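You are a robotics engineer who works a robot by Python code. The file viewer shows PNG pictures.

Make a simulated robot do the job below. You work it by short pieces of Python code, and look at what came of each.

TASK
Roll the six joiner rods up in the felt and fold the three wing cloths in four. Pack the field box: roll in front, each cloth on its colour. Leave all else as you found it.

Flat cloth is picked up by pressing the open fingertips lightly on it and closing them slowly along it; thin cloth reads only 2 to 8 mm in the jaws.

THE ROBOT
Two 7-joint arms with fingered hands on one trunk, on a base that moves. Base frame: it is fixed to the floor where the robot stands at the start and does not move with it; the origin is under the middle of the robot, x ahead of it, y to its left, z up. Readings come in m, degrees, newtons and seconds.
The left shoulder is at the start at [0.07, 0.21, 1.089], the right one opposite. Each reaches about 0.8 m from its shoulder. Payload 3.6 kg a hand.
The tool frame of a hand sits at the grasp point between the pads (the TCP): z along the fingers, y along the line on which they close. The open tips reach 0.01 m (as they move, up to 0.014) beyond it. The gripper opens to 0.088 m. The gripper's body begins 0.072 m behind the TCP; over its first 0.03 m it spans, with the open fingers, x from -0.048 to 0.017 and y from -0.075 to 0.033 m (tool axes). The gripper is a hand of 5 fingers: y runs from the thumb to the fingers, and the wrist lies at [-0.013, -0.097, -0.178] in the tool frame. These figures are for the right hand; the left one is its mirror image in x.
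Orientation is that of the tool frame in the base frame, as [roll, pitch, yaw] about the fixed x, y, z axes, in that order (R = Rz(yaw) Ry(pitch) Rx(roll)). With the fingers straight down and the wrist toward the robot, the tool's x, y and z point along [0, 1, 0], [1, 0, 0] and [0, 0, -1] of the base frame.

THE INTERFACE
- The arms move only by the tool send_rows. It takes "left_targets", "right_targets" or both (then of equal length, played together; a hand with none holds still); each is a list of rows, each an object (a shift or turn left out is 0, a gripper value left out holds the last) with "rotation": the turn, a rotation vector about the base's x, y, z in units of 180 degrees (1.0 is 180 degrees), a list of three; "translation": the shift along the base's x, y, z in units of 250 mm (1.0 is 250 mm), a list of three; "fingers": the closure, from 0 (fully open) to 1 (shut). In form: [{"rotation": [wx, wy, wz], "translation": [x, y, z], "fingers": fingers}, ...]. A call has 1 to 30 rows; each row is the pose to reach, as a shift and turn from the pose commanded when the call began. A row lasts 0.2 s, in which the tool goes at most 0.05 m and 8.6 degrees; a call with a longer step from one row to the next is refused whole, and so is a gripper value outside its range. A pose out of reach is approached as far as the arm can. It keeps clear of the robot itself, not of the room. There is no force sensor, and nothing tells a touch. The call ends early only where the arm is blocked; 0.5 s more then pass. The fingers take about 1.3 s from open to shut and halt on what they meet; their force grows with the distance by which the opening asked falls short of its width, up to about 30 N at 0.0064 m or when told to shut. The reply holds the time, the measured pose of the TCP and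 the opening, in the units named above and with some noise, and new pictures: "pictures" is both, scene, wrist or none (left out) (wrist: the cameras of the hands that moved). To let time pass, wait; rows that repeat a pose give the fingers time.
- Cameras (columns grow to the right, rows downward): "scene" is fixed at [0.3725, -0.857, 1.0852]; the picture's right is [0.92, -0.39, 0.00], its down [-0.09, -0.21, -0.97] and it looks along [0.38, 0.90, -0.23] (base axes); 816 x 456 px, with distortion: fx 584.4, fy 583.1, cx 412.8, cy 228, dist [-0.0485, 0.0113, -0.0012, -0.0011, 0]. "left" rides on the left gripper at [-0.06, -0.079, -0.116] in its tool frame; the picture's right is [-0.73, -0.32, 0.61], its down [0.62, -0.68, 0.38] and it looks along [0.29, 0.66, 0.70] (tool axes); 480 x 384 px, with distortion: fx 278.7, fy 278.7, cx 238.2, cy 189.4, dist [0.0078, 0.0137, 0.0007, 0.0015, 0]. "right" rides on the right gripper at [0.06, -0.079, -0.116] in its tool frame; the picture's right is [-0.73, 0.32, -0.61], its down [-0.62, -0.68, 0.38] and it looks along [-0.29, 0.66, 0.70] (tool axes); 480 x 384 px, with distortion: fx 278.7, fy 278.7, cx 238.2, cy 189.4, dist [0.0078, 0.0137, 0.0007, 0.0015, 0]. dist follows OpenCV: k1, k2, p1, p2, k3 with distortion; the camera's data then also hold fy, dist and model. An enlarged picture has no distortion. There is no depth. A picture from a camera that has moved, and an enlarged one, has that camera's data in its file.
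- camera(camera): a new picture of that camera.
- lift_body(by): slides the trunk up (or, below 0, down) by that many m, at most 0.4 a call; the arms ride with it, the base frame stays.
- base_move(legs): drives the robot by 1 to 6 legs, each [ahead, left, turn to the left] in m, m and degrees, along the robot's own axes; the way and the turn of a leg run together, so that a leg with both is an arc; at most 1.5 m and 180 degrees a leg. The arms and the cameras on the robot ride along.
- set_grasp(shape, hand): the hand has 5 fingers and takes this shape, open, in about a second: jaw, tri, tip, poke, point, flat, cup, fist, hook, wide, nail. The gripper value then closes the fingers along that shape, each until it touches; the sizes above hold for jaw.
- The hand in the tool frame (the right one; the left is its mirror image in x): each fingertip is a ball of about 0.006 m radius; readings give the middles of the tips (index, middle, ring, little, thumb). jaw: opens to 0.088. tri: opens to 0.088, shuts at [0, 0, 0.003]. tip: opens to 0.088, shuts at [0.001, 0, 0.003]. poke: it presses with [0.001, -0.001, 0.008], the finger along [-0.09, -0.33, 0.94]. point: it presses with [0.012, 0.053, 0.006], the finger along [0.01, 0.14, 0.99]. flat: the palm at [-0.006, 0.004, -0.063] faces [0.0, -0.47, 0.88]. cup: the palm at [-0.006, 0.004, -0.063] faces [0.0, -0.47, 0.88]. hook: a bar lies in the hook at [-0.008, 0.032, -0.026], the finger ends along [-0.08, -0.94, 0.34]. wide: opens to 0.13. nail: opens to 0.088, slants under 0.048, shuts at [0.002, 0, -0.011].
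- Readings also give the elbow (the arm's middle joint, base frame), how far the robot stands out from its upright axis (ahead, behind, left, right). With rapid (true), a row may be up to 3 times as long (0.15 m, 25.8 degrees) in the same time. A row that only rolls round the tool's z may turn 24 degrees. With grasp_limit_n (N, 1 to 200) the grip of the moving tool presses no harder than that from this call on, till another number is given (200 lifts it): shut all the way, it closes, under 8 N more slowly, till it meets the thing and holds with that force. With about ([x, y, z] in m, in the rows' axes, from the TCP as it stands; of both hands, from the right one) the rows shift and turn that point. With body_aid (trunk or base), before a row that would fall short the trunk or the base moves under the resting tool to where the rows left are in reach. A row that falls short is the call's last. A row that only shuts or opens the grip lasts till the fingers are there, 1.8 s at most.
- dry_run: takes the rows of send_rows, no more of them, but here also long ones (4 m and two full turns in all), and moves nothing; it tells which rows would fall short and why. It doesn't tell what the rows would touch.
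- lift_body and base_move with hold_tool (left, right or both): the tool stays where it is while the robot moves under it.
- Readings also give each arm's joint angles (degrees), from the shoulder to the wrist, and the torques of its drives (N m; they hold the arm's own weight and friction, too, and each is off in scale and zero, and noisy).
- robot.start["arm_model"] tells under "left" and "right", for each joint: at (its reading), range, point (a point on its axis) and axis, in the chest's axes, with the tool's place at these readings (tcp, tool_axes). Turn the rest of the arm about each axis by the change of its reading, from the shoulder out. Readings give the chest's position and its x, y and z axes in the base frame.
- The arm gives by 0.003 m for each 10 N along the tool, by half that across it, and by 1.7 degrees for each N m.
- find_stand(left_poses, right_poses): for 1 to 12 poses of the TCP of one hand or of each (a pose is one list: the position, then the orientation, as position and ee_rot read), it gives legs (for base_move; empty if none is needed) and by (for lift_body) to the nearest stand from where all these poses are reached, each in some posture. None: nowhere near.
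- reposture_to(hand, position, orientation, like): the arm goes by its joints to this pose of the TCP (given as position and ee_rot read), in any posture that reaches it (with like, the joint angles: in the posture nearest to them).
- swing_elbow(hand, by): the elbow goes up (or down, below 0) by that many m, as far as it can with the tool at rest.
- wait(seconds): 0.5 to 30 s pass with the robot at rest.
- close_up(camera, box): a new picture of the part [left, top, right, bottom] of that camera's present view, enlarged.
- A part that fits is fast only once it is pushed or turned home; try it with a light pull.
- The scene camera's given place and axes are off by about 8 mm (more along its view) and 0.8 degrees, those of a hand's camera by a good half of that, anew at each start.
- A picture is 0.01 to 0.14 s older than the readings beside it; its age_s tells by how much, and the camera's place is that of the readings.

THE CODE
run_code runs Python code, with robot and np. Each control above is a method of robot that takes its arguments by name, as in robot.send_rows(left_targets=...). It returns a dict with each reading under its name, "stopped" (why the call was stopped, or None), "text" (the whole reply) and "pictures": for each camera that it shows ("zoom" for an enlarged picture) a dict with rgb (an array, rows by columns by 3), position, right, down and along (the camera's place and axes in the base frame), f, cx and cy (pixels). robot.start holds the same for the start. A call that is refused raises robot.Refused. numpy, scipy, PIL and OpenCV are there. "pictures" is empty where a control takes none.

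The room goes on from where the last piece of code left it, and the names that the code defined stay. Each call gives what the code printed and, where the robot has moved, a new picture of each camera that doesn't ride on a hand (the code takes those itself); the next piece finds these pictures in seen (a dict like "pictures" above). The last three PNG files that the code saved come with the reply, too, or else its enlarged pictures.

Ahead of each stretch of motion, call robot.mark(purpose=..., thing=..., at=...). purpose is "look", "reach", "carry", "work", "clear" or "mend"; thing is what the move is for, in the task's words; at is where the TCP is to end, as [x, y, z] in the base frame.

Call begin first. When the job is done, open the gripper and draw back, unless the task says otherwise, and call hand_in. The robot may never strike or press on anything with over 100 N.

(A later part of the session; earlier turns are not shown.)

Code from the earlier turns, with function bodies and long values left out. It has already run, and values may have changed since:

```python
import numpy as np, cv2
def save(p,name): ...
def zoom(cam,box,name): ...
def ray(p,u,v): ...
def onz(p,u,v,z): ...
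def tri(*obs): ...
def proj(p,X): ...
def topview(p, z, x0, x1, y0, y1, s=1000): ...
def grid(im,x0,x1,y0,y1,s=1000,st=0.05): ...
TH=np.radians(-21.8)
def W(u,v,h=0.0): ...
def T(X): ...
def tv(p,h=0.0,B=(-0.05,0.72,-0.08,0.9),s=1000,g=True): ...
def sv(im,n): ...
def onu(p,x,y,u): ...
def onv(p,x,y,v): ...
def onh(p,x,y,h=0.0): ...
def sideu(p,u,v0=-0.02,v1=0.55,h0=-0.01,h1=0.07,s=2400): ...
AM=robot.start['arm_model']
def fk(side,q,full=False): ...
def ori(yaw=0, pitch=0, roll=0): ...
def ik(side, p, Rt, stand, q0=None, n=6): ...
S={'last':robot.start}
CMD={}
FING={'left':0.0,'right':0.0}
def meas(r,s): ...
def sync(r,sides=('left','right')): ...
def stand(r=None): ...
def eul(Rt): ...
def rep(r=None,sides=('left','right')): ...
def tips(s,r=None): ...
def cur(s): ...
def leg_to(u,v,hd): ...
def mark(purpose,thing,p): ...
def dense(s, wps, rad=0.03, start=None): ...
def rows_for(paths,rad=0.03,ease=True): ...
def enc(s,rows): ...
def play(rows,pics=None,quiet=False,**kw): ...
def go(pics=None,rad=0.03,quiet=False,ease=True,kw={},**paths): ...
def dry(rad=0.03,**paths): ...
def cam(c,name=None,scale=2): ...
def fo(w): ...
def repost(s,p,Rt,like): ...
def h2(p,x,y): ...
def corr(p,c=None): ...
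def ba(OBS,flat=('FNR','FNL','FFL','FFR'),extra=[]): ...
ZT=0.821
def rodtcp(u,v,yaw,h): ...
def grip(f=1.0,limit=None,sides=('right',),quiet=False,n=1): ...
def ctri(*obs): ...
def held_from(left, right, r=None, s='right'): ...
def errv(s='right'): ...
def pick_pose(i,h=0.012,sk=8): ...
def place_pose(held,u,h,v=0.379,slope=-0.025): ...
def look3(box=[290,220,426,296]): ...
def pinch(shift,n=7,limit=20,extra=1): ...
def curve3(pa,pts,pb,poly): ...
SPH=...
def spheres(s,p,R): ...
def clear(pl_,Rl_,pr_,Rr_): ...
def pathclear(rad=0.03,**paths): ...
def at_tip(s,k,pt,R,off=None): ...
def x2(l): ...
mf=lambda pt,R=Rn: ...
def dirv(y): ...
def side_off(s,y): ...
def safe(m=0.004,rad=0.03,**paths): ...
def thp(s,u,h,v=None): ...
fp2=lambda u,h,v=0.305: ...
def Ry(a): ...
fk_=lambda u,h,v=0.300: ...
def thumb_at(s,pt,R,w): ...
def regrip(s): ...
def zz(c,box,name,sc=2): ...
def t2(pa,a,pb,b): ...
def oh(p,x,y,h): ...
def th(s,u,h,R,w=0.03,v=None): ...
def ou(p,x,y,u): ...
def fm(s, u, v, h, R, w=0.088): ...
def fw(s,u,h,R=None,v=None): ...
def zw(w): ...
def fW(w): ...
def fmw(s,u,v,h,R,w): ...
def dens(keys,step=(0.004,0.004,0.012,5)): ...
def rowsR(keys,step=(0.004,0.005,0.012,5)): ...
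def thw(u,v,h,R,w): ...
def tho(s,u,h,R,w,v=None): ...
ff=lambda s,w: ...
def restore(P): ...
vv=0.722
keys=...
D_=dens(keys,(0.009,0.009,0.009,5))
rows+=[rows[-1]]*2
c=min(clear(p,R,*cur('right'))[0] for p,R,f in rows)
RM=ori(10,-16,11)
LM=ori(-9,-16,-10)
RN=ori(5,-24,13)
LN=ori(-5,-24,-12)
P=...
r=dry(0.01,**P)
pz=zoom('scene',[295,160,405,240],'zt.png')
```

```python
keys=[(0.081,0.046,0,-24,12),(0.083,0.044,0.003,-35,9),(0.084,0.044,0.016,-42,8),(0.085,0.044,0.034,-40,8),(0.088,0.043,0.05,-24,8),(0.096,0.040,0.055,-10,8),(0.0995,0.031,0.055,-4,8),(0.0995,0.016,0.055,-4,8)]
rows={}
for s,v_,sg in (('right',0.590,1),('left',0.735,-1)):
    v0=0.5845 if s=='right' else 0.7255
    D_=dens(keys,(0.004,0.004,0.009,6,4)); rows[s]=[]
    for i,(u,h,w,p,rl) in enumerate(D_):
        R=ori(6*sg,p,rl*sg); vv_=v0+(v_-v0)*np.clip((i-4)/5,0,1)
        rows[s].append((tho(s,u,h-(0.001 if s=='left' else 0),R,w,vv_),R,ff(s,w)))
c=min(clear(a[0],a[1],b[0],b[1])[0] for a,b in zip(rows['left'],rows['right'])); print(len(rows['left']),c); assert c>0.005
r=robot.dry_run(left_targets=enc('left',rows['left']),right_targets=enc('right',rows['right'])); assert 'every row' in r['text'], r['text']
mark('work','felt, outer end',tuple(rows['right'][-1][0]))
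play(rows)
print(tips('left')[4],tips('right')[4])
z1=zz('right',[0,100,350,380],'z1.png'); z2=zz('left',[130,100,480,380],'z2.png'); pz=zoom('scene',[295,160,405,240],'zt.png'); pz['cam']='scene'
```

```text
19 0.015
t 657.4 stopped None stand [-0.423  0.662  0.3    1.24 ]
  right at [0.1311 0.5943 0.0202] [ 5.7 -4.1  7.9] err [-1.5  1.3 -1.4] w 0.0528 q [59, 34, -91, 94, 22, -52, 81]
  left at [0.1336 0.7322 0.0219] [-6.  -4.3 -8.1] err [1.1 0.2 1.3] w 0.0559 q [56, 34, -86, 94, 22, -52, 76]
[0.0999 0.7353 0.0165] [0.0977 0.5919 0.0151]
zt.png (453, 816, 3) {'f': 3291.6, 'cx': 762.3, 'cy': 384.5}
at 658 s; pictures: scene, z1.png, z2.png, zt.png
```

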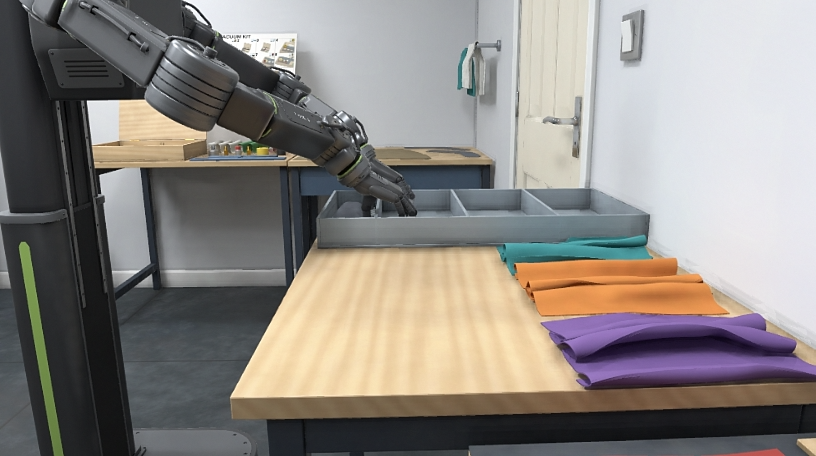

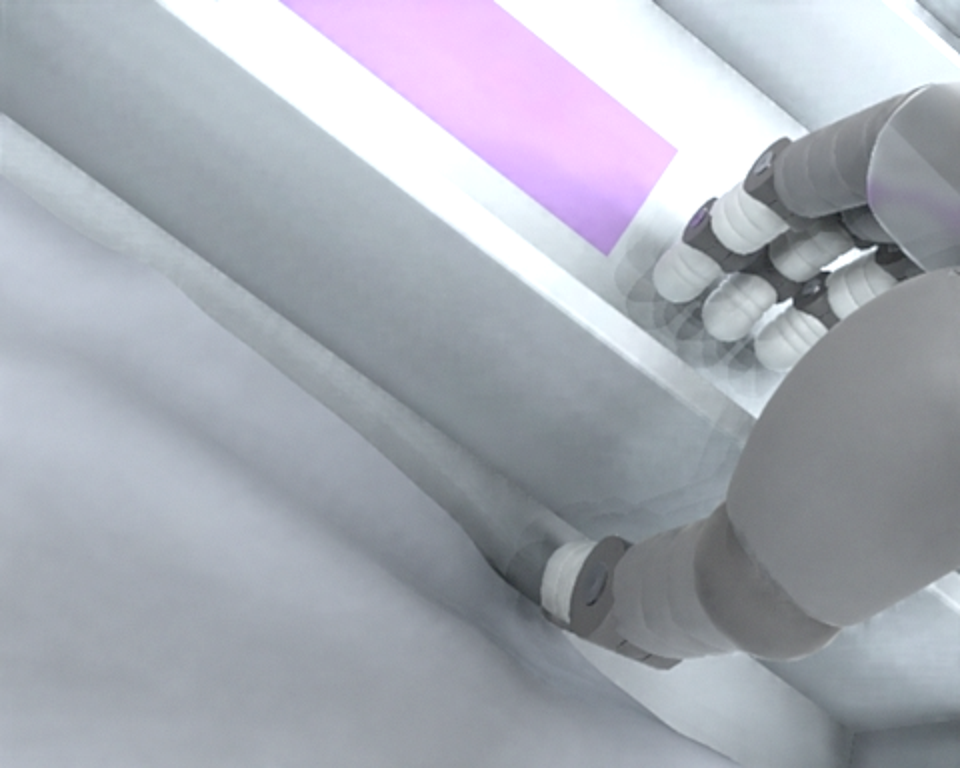

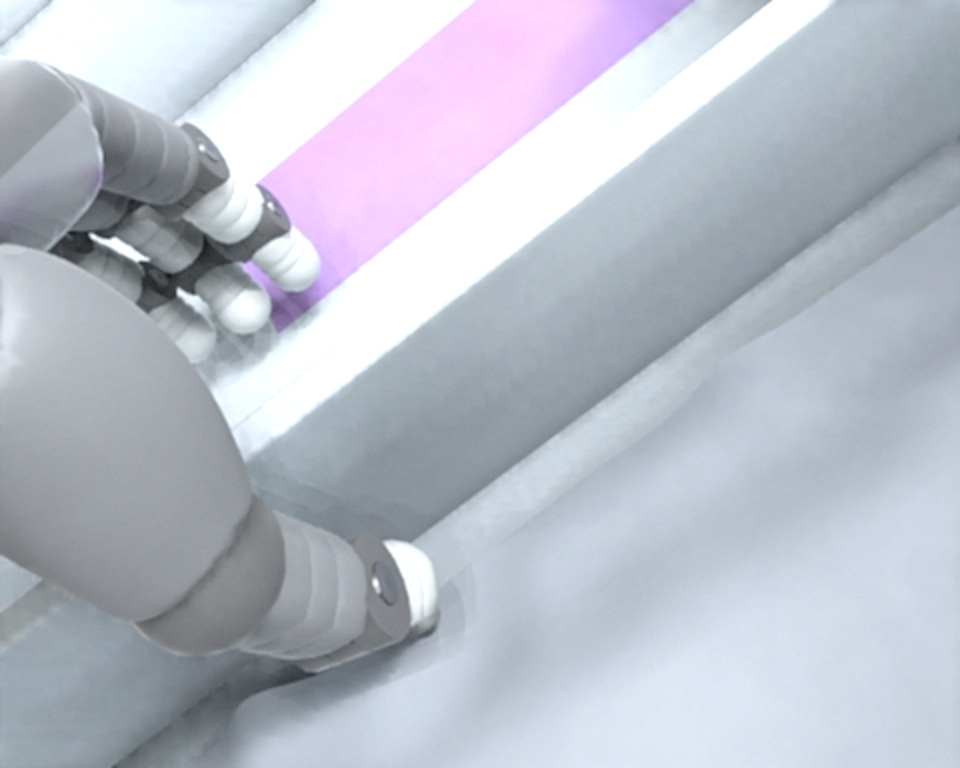

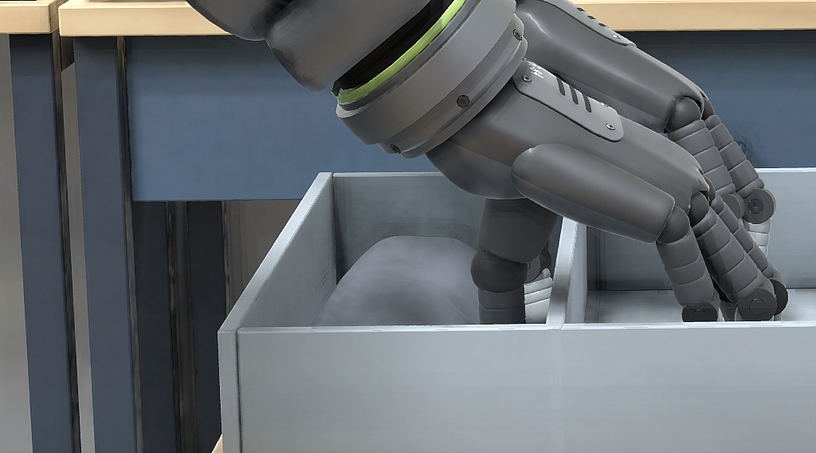

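```python
RT_={'right':ori(6,-4,8),'left':ori(-6,-4,-8)}; VT={'right':0.590,'left':0.735}
P={s:[(tho(s,0.097,0.0135,RT_[s],0.055,VT[s]),RT_[s],None,0.003),(tho(s,0.088,0.0135,RT_[s],0.055,VT[s]),RT_[s],None,0.003)] for s in RT_}
go(rad=0.001,**P)
z1=zz('right',[0,100,350,380],'z1.png')
r=robot.wait(seconds=2)
mark('clear','felt roll',(0.06,0.56,0.11))
P={s:[(tho(s,0.099,0.017,RT_[s],0.055,VT[s]),RT_[s],None,0.004),(tho(s,0.099,0.068,RT_[s],0.055,VT[s]),RT_[s],None,0.012)] for s in RT_}
P['right'].append(((0.075,0.50,0.12),ori(25,10,8),None,0.025)); P['left'].append(((0.075,0.84,0.12),ori(-25,10,-8),None,0.025))
safe(rad=0.006,**P)
r=dry(0.006,**P); assert 'every row' in r['text'], r['text']
go(rad=0.006,**P)
pr=cam('right','r.png'); pl=cam('left','l.png'); pz=zoom('scene',[295,170,405,240],'zt.png'); pz['cam']='scene'
```

```text
t 659.3 stopped None stand [-0.423  0.662  0.3    1.24 ]
  right at [0.1218 0.595  0.0175] [ 5.7 -4.   7.9] err [ 0.8  2.  -1.6] w 0.0541 q [58, 34, -91, 96, 20, -53, 82]
  left at [0.1218 0.7321 0.0199] [-6.1 -4.3 -8.2] err [0.8 0.1 0.8] w 0.0559 q [55, 35, -86, 96, 21, -53, 77]
clear 0.015
14 rows: every row is in reach
left fingertips at the last pose, as now bent (base frame): [[0.804, 0.365, 0.933], [0.814, 0.375, 0.932], [0.825, 0.384, 0.933], [0.837, 0.392, 0.941], [0.762, 0.417, 0.945]]
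right fingertips at the last pose, as now bent (base frame): [[0.691, 0.085, 0.932], [0.692, 0.07, 0.93], [0.694, 0.057, 0.931], [0.696, 0.044, 0.939], [0.625, 0.076, 0.944]]
t 664.8 stopped None stand [-0.423  0.662  0.3    1.24 ]
  right at [0.0751 0.502  0.1202] [24.9  9.8  8. ] err [0.1 2.  0.2] w 0.0546 q [76, 55, -93, 110, 67, -53, 39]
  left at [0.0754 0.8402 0.1209] [-25.2   9.6  -8.1] err [0.4 0.2 0.9] w 0.056 q [70, 57, -85, 109, 68, -55, 34]
zt.png (453, 816, 3) {'f': 3762.9, 'cx': 812.7, 'cy': 374.7}
at 665 s; pictures: scene, r.png, l.png, zt.png
```

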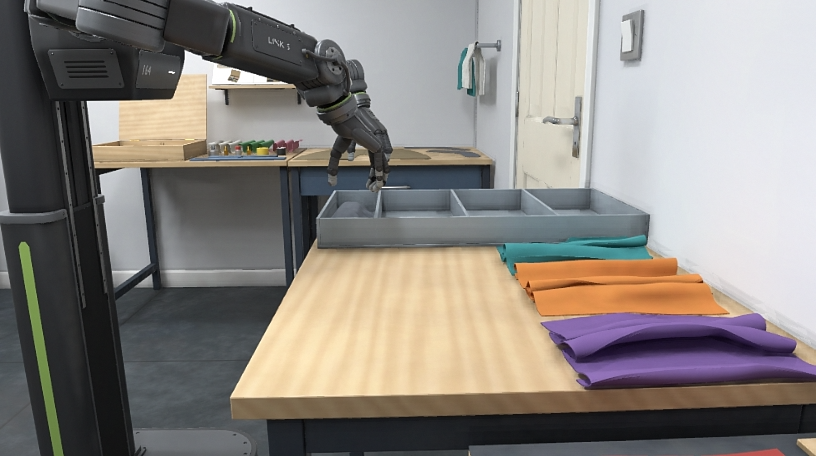

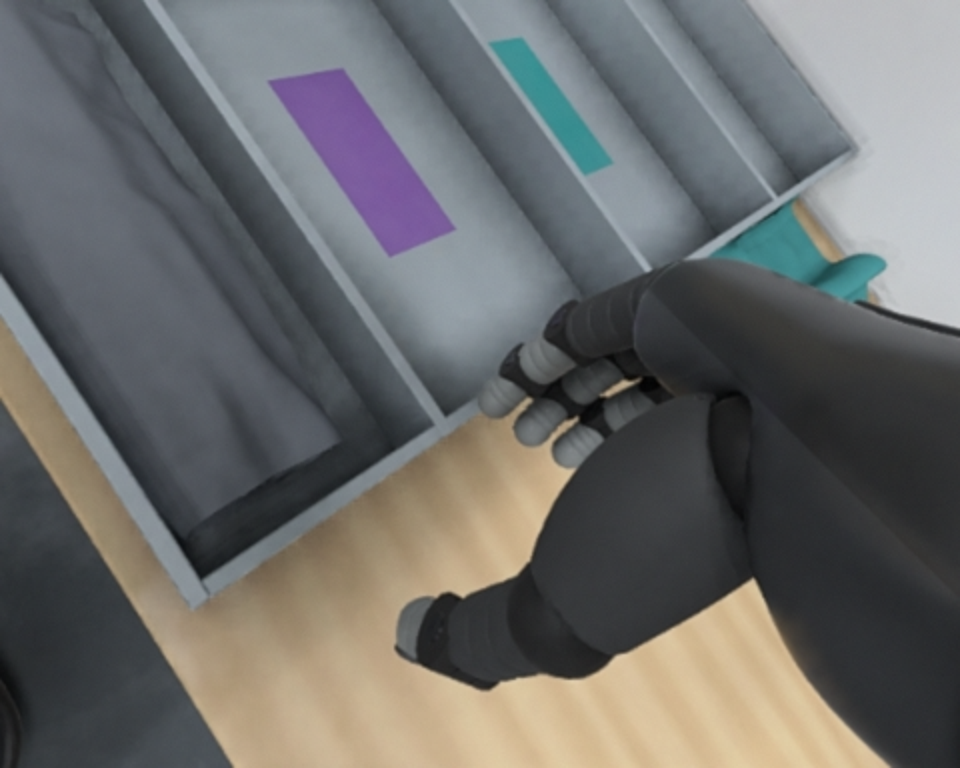

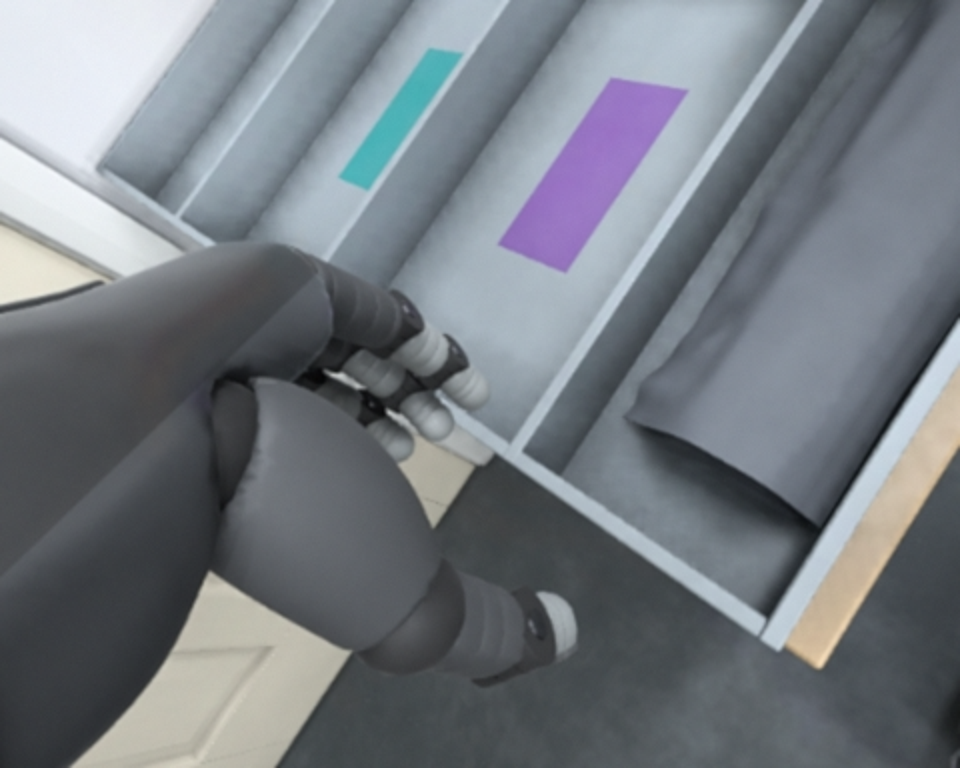

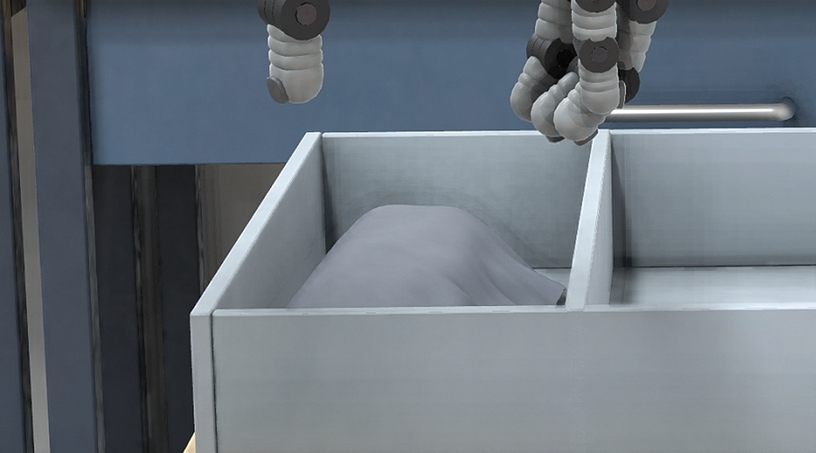

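```python
print(stand())
print(CMD, FING)
```

```text
(np.float64(-0.4229), np.float64(0.6617), np.float64(0.3000000000000007), 1.24)
{'left': (array([0.78558542, 0.39207551, 0.941     ]), array([[ 0.7053308 ,  0.6741473 , -0.21916634],
       [ 0.69550224, -0.71789396,  0.03008162],
       [-0.13705875, -0.17364818, -0.97522367]])), 'right': (array([0.65932035, 0.07639033, 0.941     ]), array([[-0.03114878,  0.98327221, -0.17945897],
       [ 0.99007305,  0.05497345,  0.12935713],
       [ 0.13705875, -0.17364818, -0.97522367]]))} {'left': 0.375, 'right': 0.5769230769230769}
at 665 s; pictures: none, as the robot has not moved
```

```python
ps=cam('scene','s.png')
pl=cam('left','l.png'); pr=cam('right','r.png')
```

```text
at 665 s; pictures: s.png, l.png, r.png
```

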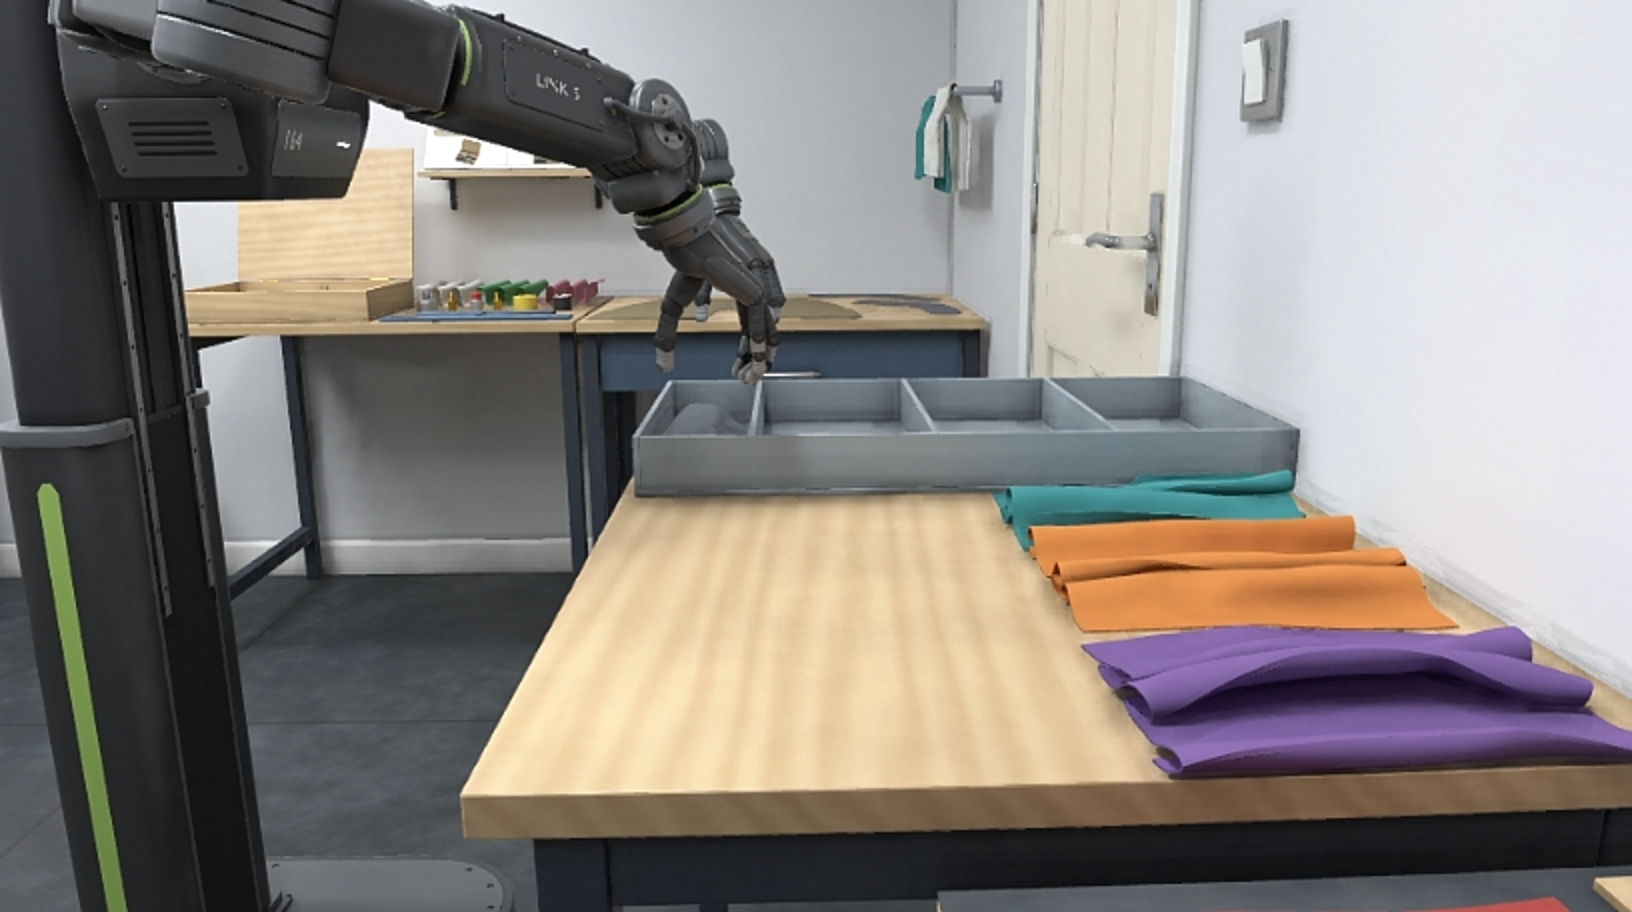

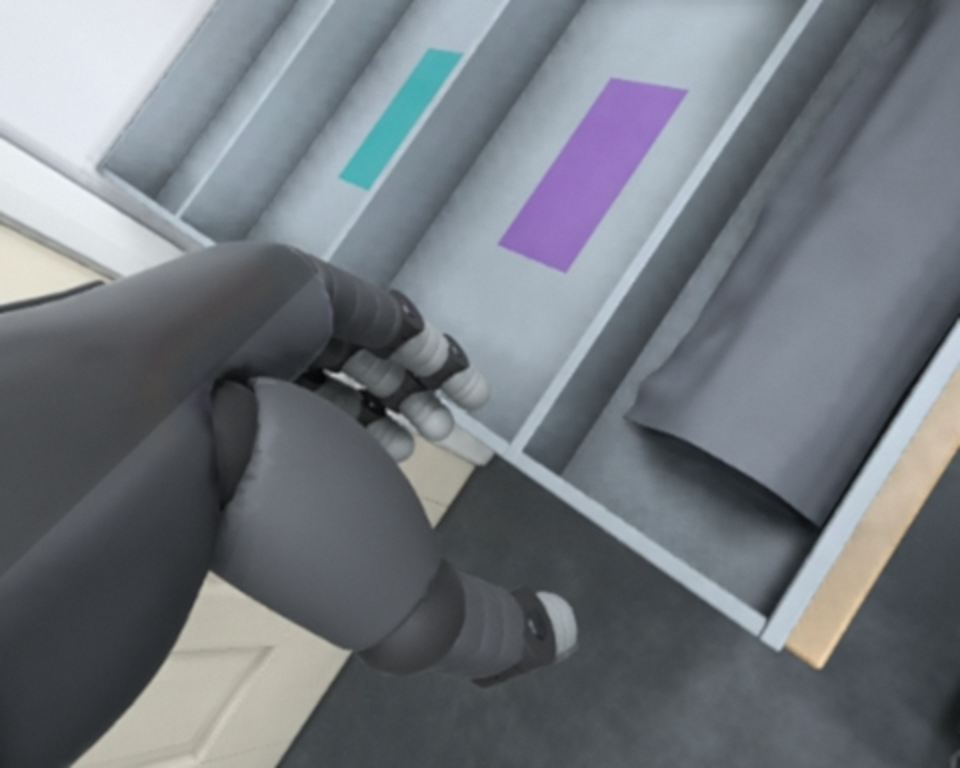

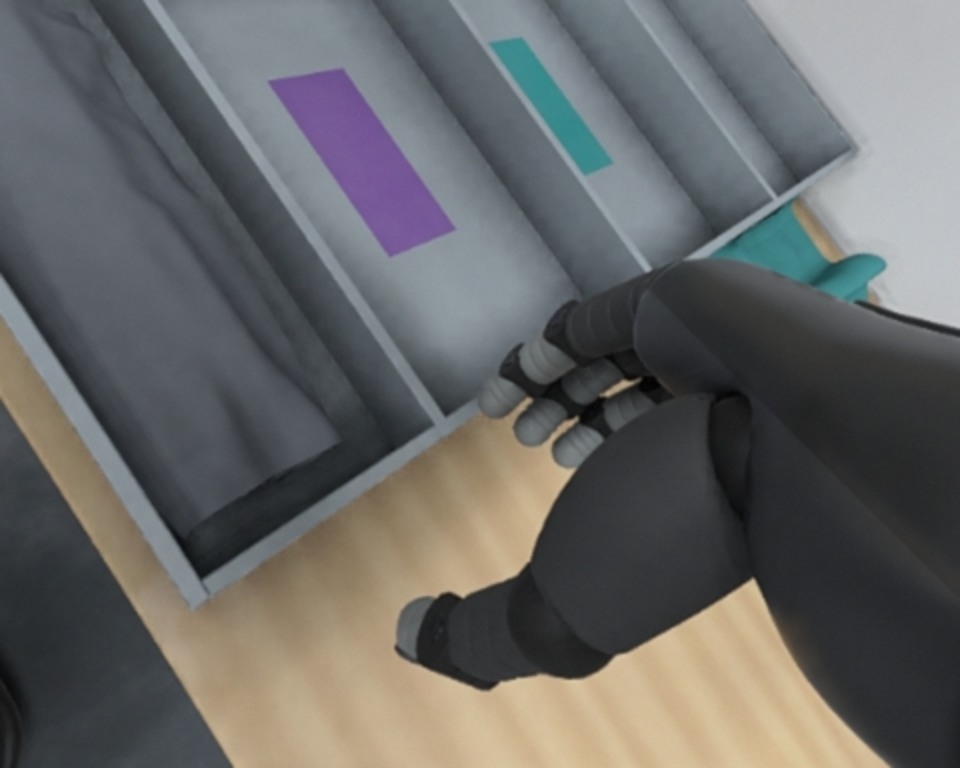

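```python
z1=zz('scene',[520,290,680,400],'z1.png')
z2=zz('scene',[480,225,620,325],'z2.png')
z3=zz('scene',[640,220,816,400],'z3.png')
r=S['last']
print({k:v for k,v in r.items() if k not in('pictures','text')})
print(SPH, ZT, np.degrees(TH))
print(AM['right'])
```

```text
{'stopped': None, 'clock': 664.8, 'left_position': [0.786, 0.3921, 0.9419], 'left_ee_rot': [-170.3, 8.0, 44.4], 'left_width': 0.056, 'left_shape': 'jaw', 'left_fingertips': [[-0.005, 0.0349, 0.0049], [0.0091, 0.0338, 0.0039], [0.0232, 0.0336, -0.0004], [0.0361, 0.0353, -0.0105], [0.0, -0.0342, 0.0029]], 'left_joint angles': [70.3, 56.6, -85.3, 108.7, 68.0, -54.8, 33.5], 'left_joint torques': [11.18, 3.12, 6.37, 0.11, -0.06, 0.4, 0.08], 'left_elbow': [0.6574, 0.7348, 1.1779], 'right_position': [0.6601, 0.0782, 0.9412], 'right_ee_rot': [-170.1, -7.9, 91.7], 'right_width': 0.0546, 'right_shape': 'wide', 'right_fingertips': [[0.0057, 0.0328, 0.0032], [-0.01, 0.0352, 0.0026], [-0.0229, 0.0334, -0.0005], [-0.0356, 0.0338, -0.0106], [-0.0002, -0.0351, 0.002]], 'right_joint angles': [76.3, 54.7, -93.0, 109.5, 67.2, -52.7, 39.0], 'right_joint torques': [11.98, 0.48, 8.89, 0.55, -0.14, 0.37, 0.0], 'right_elbow': [0.3428, -0.0967, 1.1927], "left joints allow a turn about the tool's z of": [90.0, -120.0], "right joints allow a turn about the tool's z of": [120.0, -90.0], 'trunk travel left (down, up)': [-0.776, 0.164], 'robot x, y, heading': [0.2571, 0.4114, -21.5], 'stands out': [0.564, 0.267, 0.518, 0.51], 'chest position': [0.2624, 0.4087, 1.24], 'chest axes': [[0.9301, -0.3674, -0.0029], [0.3674, 0.9301, 0.0], [0.0027, -0.001, 1.0]]}
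[((0.064, -0.089, -0.127), 0.027), ((0.03, -0.075, -0.13), 0.016), ((-0.013, -0.064, -0.134), 0.038), ((-0.013, -0.097, -0.178), 0.047), ((-0.013, -0.03, -0.09), 0.034), ((-0.013, 0.012, -0.066), 0.033), ((-0.013, 0.022, -0.03), 0.026), ((0, -0.033, -0.05), 0.015), ((0, -0.012, -0.012), 0.012)] 0.821 -21.8
{'at': [48.16, 82.09, -28.82, 126.01, -106.84, 80.58, -139.86], 'range': [[-66.0, 170.0], [-23.0, 147.0], [-147.0, 147.0], [2.0, 144.0], [-164.0, 164.0], [-81.0, 81.0], [-172.0, 172.0]], 'point': [[0.0672, -0.1414, 0.0004], [0.0672, -0.2093, 0.0005], [0.0767, -0.3005, -0.0078], [0.1261, -0.5113, -0.0175], [0.2098, -0.4741, 0.0165], [0.3483, -0.3481, 0.0809], [0.3816, -0.3482, 0.0371]], 'axis': [[0.0, -1.0, 0.0009], [-0.6652, -0.0007, -0.7467], [0.1027, -0.9906, -0.0906], [-0.3273, -0.1197, 0.9373], [0.6994, 0.6363, 0.3254], [-0.5133, 0.7641, -0.3907], [0.605, -0.0007, -0.7962]], 'slides': [False, False, False, False, False, False, False], 'tcp': [0.4459, -0.3357, -0.0965], 'tool_axes': [[-0.0001, 1.0, -0.0009], [1.0, 0.0001, 0.004], [0.004, -0.0009, -1.0]]}
at 665 s; pictures: z1.png, z2.png, z3.png
```

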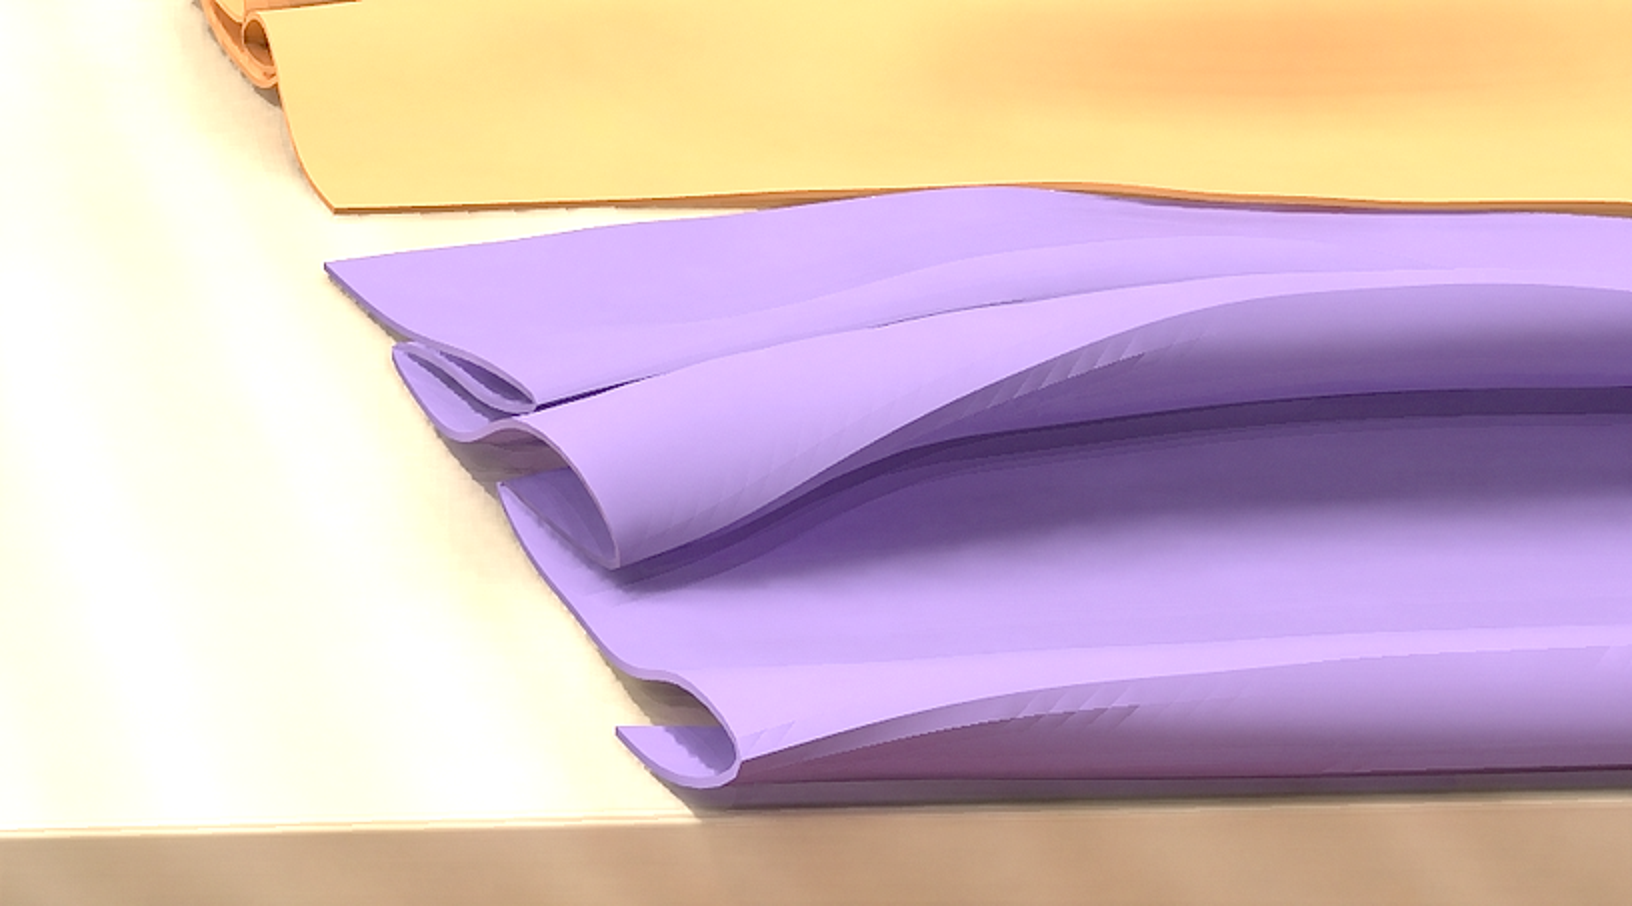

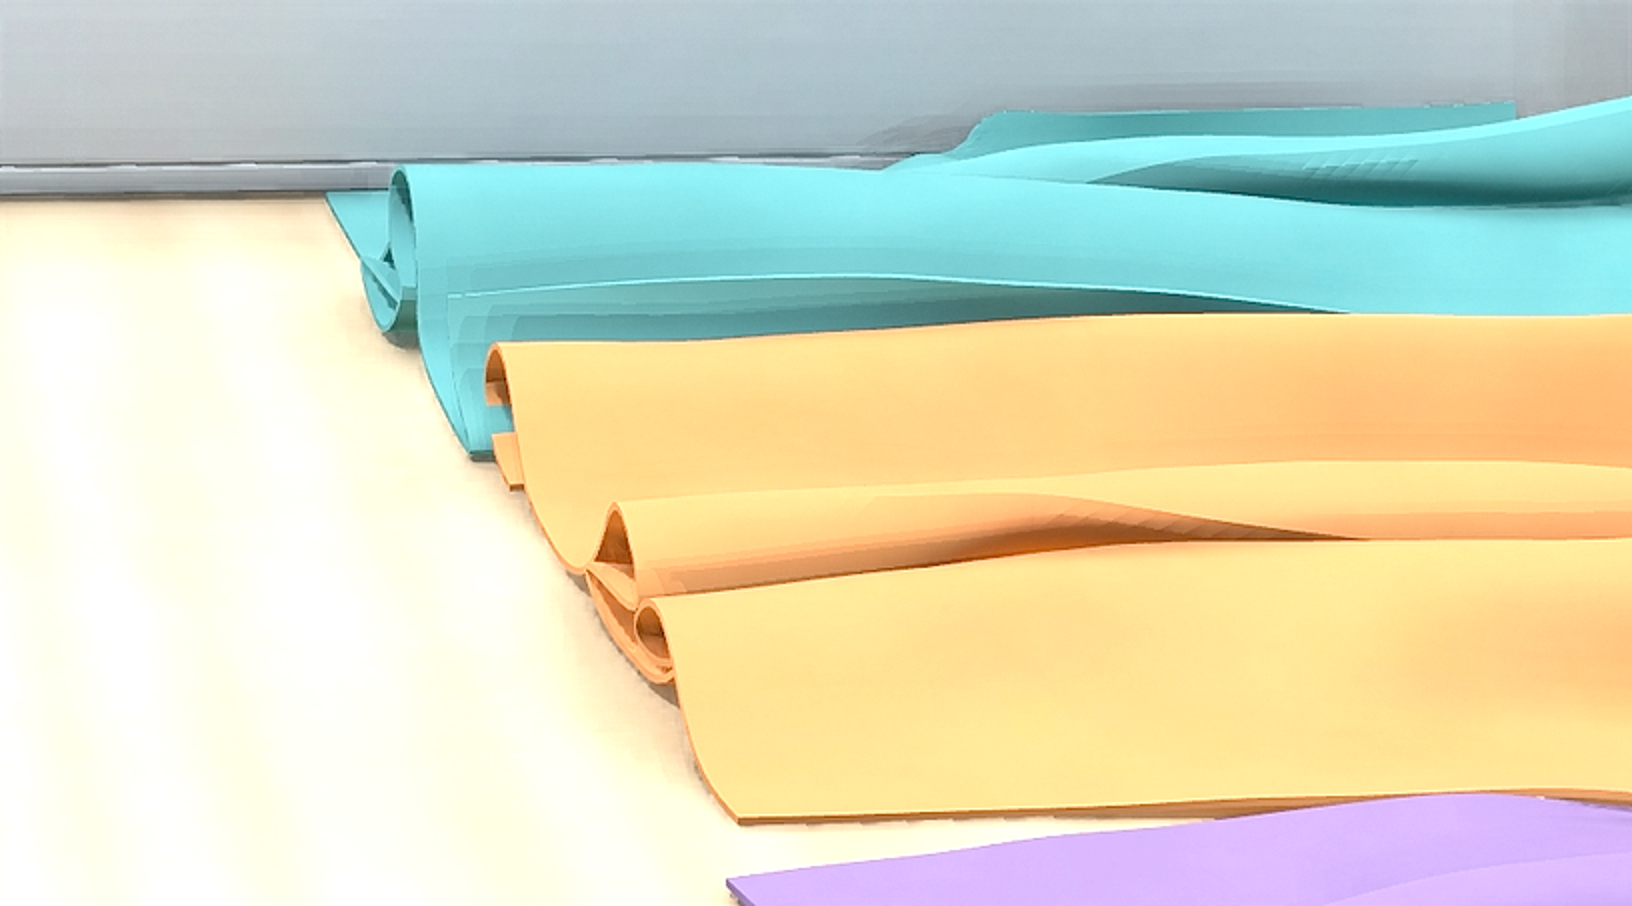

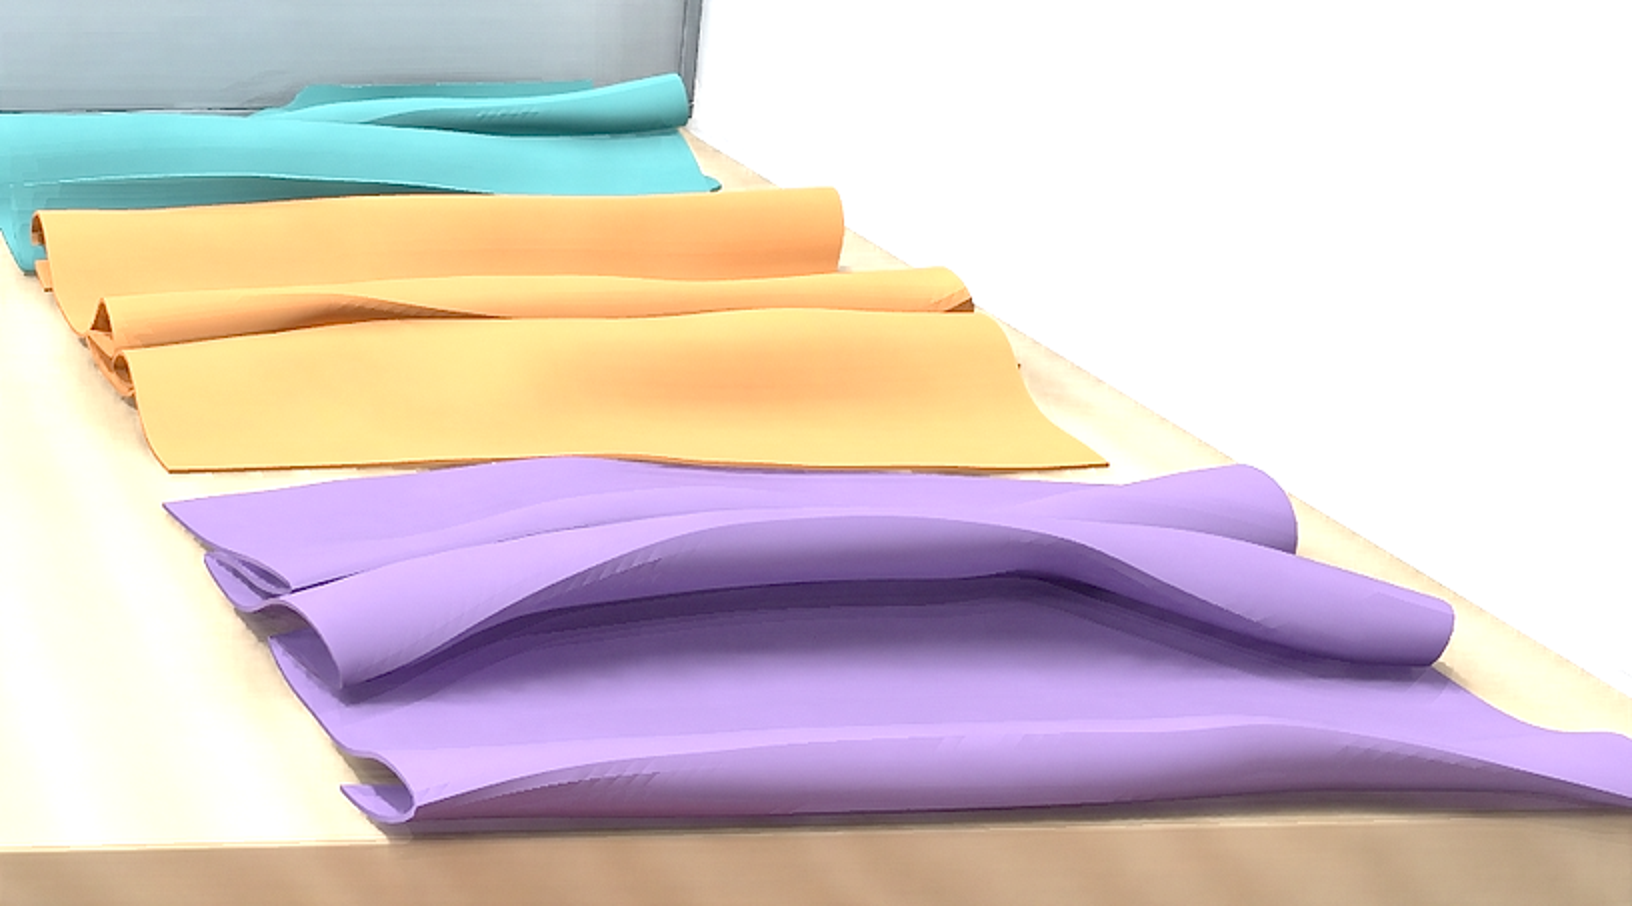

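```python
q0={s:np.array(S['last'][s+'_joint angles']) for s in('left','right')}
def chk(st,poses,pr=True):
    out=[]
    for s,p,R in poses:
        q,e,a=ik(s,p,R,st,q0[s]); rg=np.array(AM[s]['range']); m=np.minimum(q-rg[:,0],rg[:,1]-q).min()
        out.append((e,a,m))
        if pr: print('  ',s,np.round(p,3),q.astype(int).tolist(),e,a,'margin',m)
    return out
poses=[('right',(0.335,0.025,0.007),ori(70,-2,0)),('left',(0.345,0.15,0.007),ori(-30,-2,0)),
       ('right',(0.2,0.09,0.27),ori(70,-2,0)),('left',(0.2,0.42,0.27),ori(-50,-2,0)),
       ('right',(0.075,0.09,0.01),ori(70,-2,0)),('left',(0.075,0.42,0.01),ori(-50,-2,0)),
       ('right',(0.075,0.26,0.007),ori(86,-2,0)),('left',(0.275,0.26,0.007),ori(-86,-2,0)),
       ('right',(0.075,0.14,0.21),ori(86,-2,0)),('left',(0.275,0.14,0.21),ori(-86,-2,0)),
       ('right',(0.075,0.38,0.01),ori(86,-2,0)),('left',(0.275,0.38,0.01),ori(-86,-2,0)),
       ('right',(0.17,0.205,0.007),ori(8,-2,0)),('left',(0.17,0.365,0.007),ori(-8,-2,0))]
for st in [(-0.27,0.22,0,1.24),(-0.27,0.22,0,1.32),(-0.25,0.22,0,1.28),(-0.27,0.26,-15,1.28)]:
    print(st); chk(st,poses)
```

```text
(-0.27, 0.22, 0, 1.24)
   right [0.335 0.025 0.007] [63, 31, -84, 46, 120, -51, -76] 0.0 0.0 margin 30.0
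   left [0.345 0.15  0.007] [58, 1, -79, 50, 40, -41, 30] 0.0 0.0 margin 24.0
   right [0.2  0.09 0.27] [93, 58, -89, 112, 104, -55, -18] 0.0 0.0 margin 26.0
   left [0.2  0.42 0.27] [91, 69, -86, 119, 93, -55, -1] 0.0 0.0 margin 25.0
   right [0.075 0.09  0.01 ] [38, 61, -79, 121, 58, -35, -12] 0.0 0.0 margin 23.0
   left [0.075 0.42  0.01 ] [15, 70, -57, 124, 43, -32, 8] 0.0 0.0 margin 20.0
   right [0.075 0.26  0.007] [48, 31, -87, 108, 56, -45, -10] 0.0 0.0 margin 36.0
   left [0.275 0.26  0.007] [63, 23, -88, 62, 108, -47, -64] 0.0 0.0 margin 34.0
   right [0.075 0.14  0.21 ] [81, 59, -88, 134, 92, -51, -14] 0.0 0.0 margin 10.0
   left [0.275 0.14  0.21 ] [84, 14, -88, 71, 106, -56, -35] 0.0 0.0 margin 25.0
   right [0.075 0.38  0.01 ] [50, 9, -90, 93, 51, -47, -1] 0.0 0.0 margin 32.0
   left [0.275 0.38  0.01 ] [63, 36, -88, 63, 118, -52, -78] 0.0 0.0 margin 29.0
   right [0.17  0.205 0.007] [65, 25, -109, 108, 17, -72, 98] 0.0 0.0 margin 9.0
   left [0.17  0.365 0.007] [41, 50, -81, 117, 11, -63, 73] 0.0 0.0 margin 18.0
(-0.27, 0.22, 0, 1.32)
   right [0.335 0.025 0.007] [58, 13, -95, 11, 143, -54, -100] 0.0057 1.4 margin 9.0
   left [0.345 0.15  0.007] [55, -16, -88, 11, 68, -21, 4] 0.0028 0.4 margin 7.0
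   right [0.2  0.09 0.27] [77, 57, -84, 112, 94, -51, -20] 0.0 0.0 margin 30.0
   left [0.2  0.42 0.27] [71, 69, -78, 118, 82, -49, -2] 0.0 0.0 margin 26.0
   right [0.075 0.09  0.01 ] [34, 54, -84, 106, 58, -25, -19] 0.0 0.0 margin 38.0
   left [0.075 0.42  0.01 ] [24, 64, -76, 110, 32, -20, 15] 0.0 0.0 margin 34.0
   right [0.075 0.26  0.007] [39, 27, -87, 94, 56, -37, -21] 0.0 0.0 margin 44.0
   left [0.275 0.26  0.007] [55, 13, -84, 40, 113, -48, -82] 0.0 0.0 margin 33.0
   right [0.075 0.14  0.21 ] [63, 57, -85, 130, 79, -48, -18] 0.0 0.0 margin 14.0
   left [0.275 0.14  0.21 ] [74, 12, -85, 67, 99, -53, -40] 0.0 0.0 margin 28.0
   right [0.075 0.38  0.01 ] [42, 6, -90, 78, 51, -38, -12] 0.0 0.0 margin 29.0
   left [0.275 0.38  0.01 ] [54, 26, -82, 42, 119, -54, -93] 0.0 0.0 margin 27.0
   right [0.17  0.205 0.007] [52, 22, -105, 94, 7, -64, 95] 0.0 0.0 margin 17.0
   left [0.17  0.365 0.007] [34, 44, -81, 102, 2, -53, 76] 0.0 0.0 margin 28.0
(-0.25, 0.22, 0, 1.28)
   right [0.335 0.025 0.007] [57, 31, -80, 46, 117, -49, -79] 0.0 0.0 margin 32.0
   left [0.345 0.15  0.007] [53, 1, -78, 49, 34, -38, 31] 0.0 0.0 margin 24.0
   right [0.2  0.09 0.27] [84, 60, -86, 117, 97, -52, -16] 0.0 0.0 margin 27.0
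   left [0.2  0.42 0.27] [79, 72, -81, 123, 86, -52, 1] 0.0 0.0 margin 21.0
   right [0.075 0.09  0.01 ] [32, 59, -80, 117, 52, -30, -12] 0.0 0.0 margin 27.0
   left [0.075 0.42  0.01 ] [19, 69, -71, 120, 30, -25, 18] 0.0 0.0 margin 24.0
   right [0.075 0.26  0.007] [41, 30, -87, 105, 51, -42, -11] 0.0 0.0 margin 39.0
   left [0.275 0.26  0.007] [58, 23, -89, 61, 108, -43, -67] 0.0 0.0 margin 38.0
   right [0.075 0.14  0.21 ] [71, 60, -87, 137, 82, -50, -12] 0.0 0.0 margin 7.0
   left [0.275 0.14  0.21 ] [79, 15, -87, 77, 99, -53, -32] 0.0 0.0 margin 28.0
   right [0.075 0.38  0.01 ] [41, 9, -87, 90, 45, -46, -5] 0.0 0.0 margin 32.0
   left [0.275 0.38  0.01 ] [58, 36, -89, 63, 118, -49, -82] 0.0 0.0 margin 32.0
   right [0.17  0.205 0.007] [52, 26, -102, 105, 8, -72, 93] 0.0 0.0 margin 9.0
   left [0.17  0.365 0.007] [38, 49, -85, 113, 4, -60, 79] 0.0 0.0 margin 21.0
(-0.27, 0.26, -15, 1.28)
   right [0.335 0.025 0.007] [63, 2, -86, 11, 126, -55, -97] 0.0248 6.3 margin 9.0
   left [0.345 0.15  0.007] [51, 15, -74, 59, 29, -42, 43] 0.0 0.0 margin 38.0
   right [0.2  0.09 0.27] [87, 39, -89, 97, 108, -55, -33] 0.0 0.0 margin 26.0
   left [0.2  0.42 0.27] [42, 89, -45, 131, 82, -50, 9] 0.0 0.0 margin 13.0
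   right [0.075 0.09  0.01 ] [50, 46, -92, 103, 77, -33, -36] 0.0 0.0 margin 41.0
   left [0.075 0.42  0.01 ] [2, 77, -62, 125, -2, -25, 56] 0.0 0.0 margin 19.0
   right [0.075 0.26  0.007] [50, 19, -94, 93, 70, -41, -31] 0.0 0.0 margin 40.0
   left [0.275 0.26  0.007] [55, 38, -86, 72, 104, -37, -57] 0.0 0.0 margin 44.0
   right [0.075 0.14  0.21 ] [78, 44, -91, 120, 97, -51, -31] 0.0 0.0 margin 24.0
   left [0.275 0.14  0.21 ] [78, 31, -85, 84, 94, -51, -23] 0.0 0.0 margin 30.0
   right [0.075 0.38  0.01 ] [45, -1, -91, 80, 61, -46, -24] 0.0 0.0 margin 22.0
   left [0.275 0.38  0.01 ] [48, 52, -77, 74, 113, -43, -74] 0.0 0.0 margin 38.0
   right [0.17  0.205 0.007] [53, 16, -99, 93, 12, -62, 78] 0.0 0.0 margin 19.0
   left [0.17  0.365 0.007] [31, 57, -81, 118, 0, -65, 90] 0.0 0.0 margin 16.0
at 665 s; pictures: none, as the robot has not moved
```

```python
mark('reach','purple wing cloth',(0.22,0.06,0.12))
r=robot.base_move(legs=[leg_to(-0.28,0.22,0)]); print(r['text'][:300]); sync(r); rep(r)
pl=cam('left','l.png'); pr=cam('right','r.png')
```

```text
clock: 668.1
left_position: [0.7523, -0.0874, 0.9421]
left_ee_rot: [-170.3, 8.1, 44.3]
left_width: 0.056
left_shape: jaw
left_fingertips: [[-0.005, 0.0349, 0.0049], [0.0091, 0.0338, 0.0039], [0.0232, 0.0336, -0.0004], [0.0361, 0.0353, -0.0105], [0.0, -0.0342, 0.0029]]
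left_joint angles: [70.4, 56.6,
t 668.1 stopped None stand [-0.273  0.209 -0.2    1.239]
  left at [0.2222 0.3825 0.1211] [-25.3   9.6  -8.2] err [0. 0. 0.] w 0.056 q [70, 57, -85, 109, 68, -55, 34]
  right at [0.2193 0.0444 0.1189] [24.8  9.9  8.2] err [0. 0. 0.] w 0.0546 q [76, 55, -93, 109, 67, -53, 39]
at 668 s; pictures: scene, l.png, r.png
```

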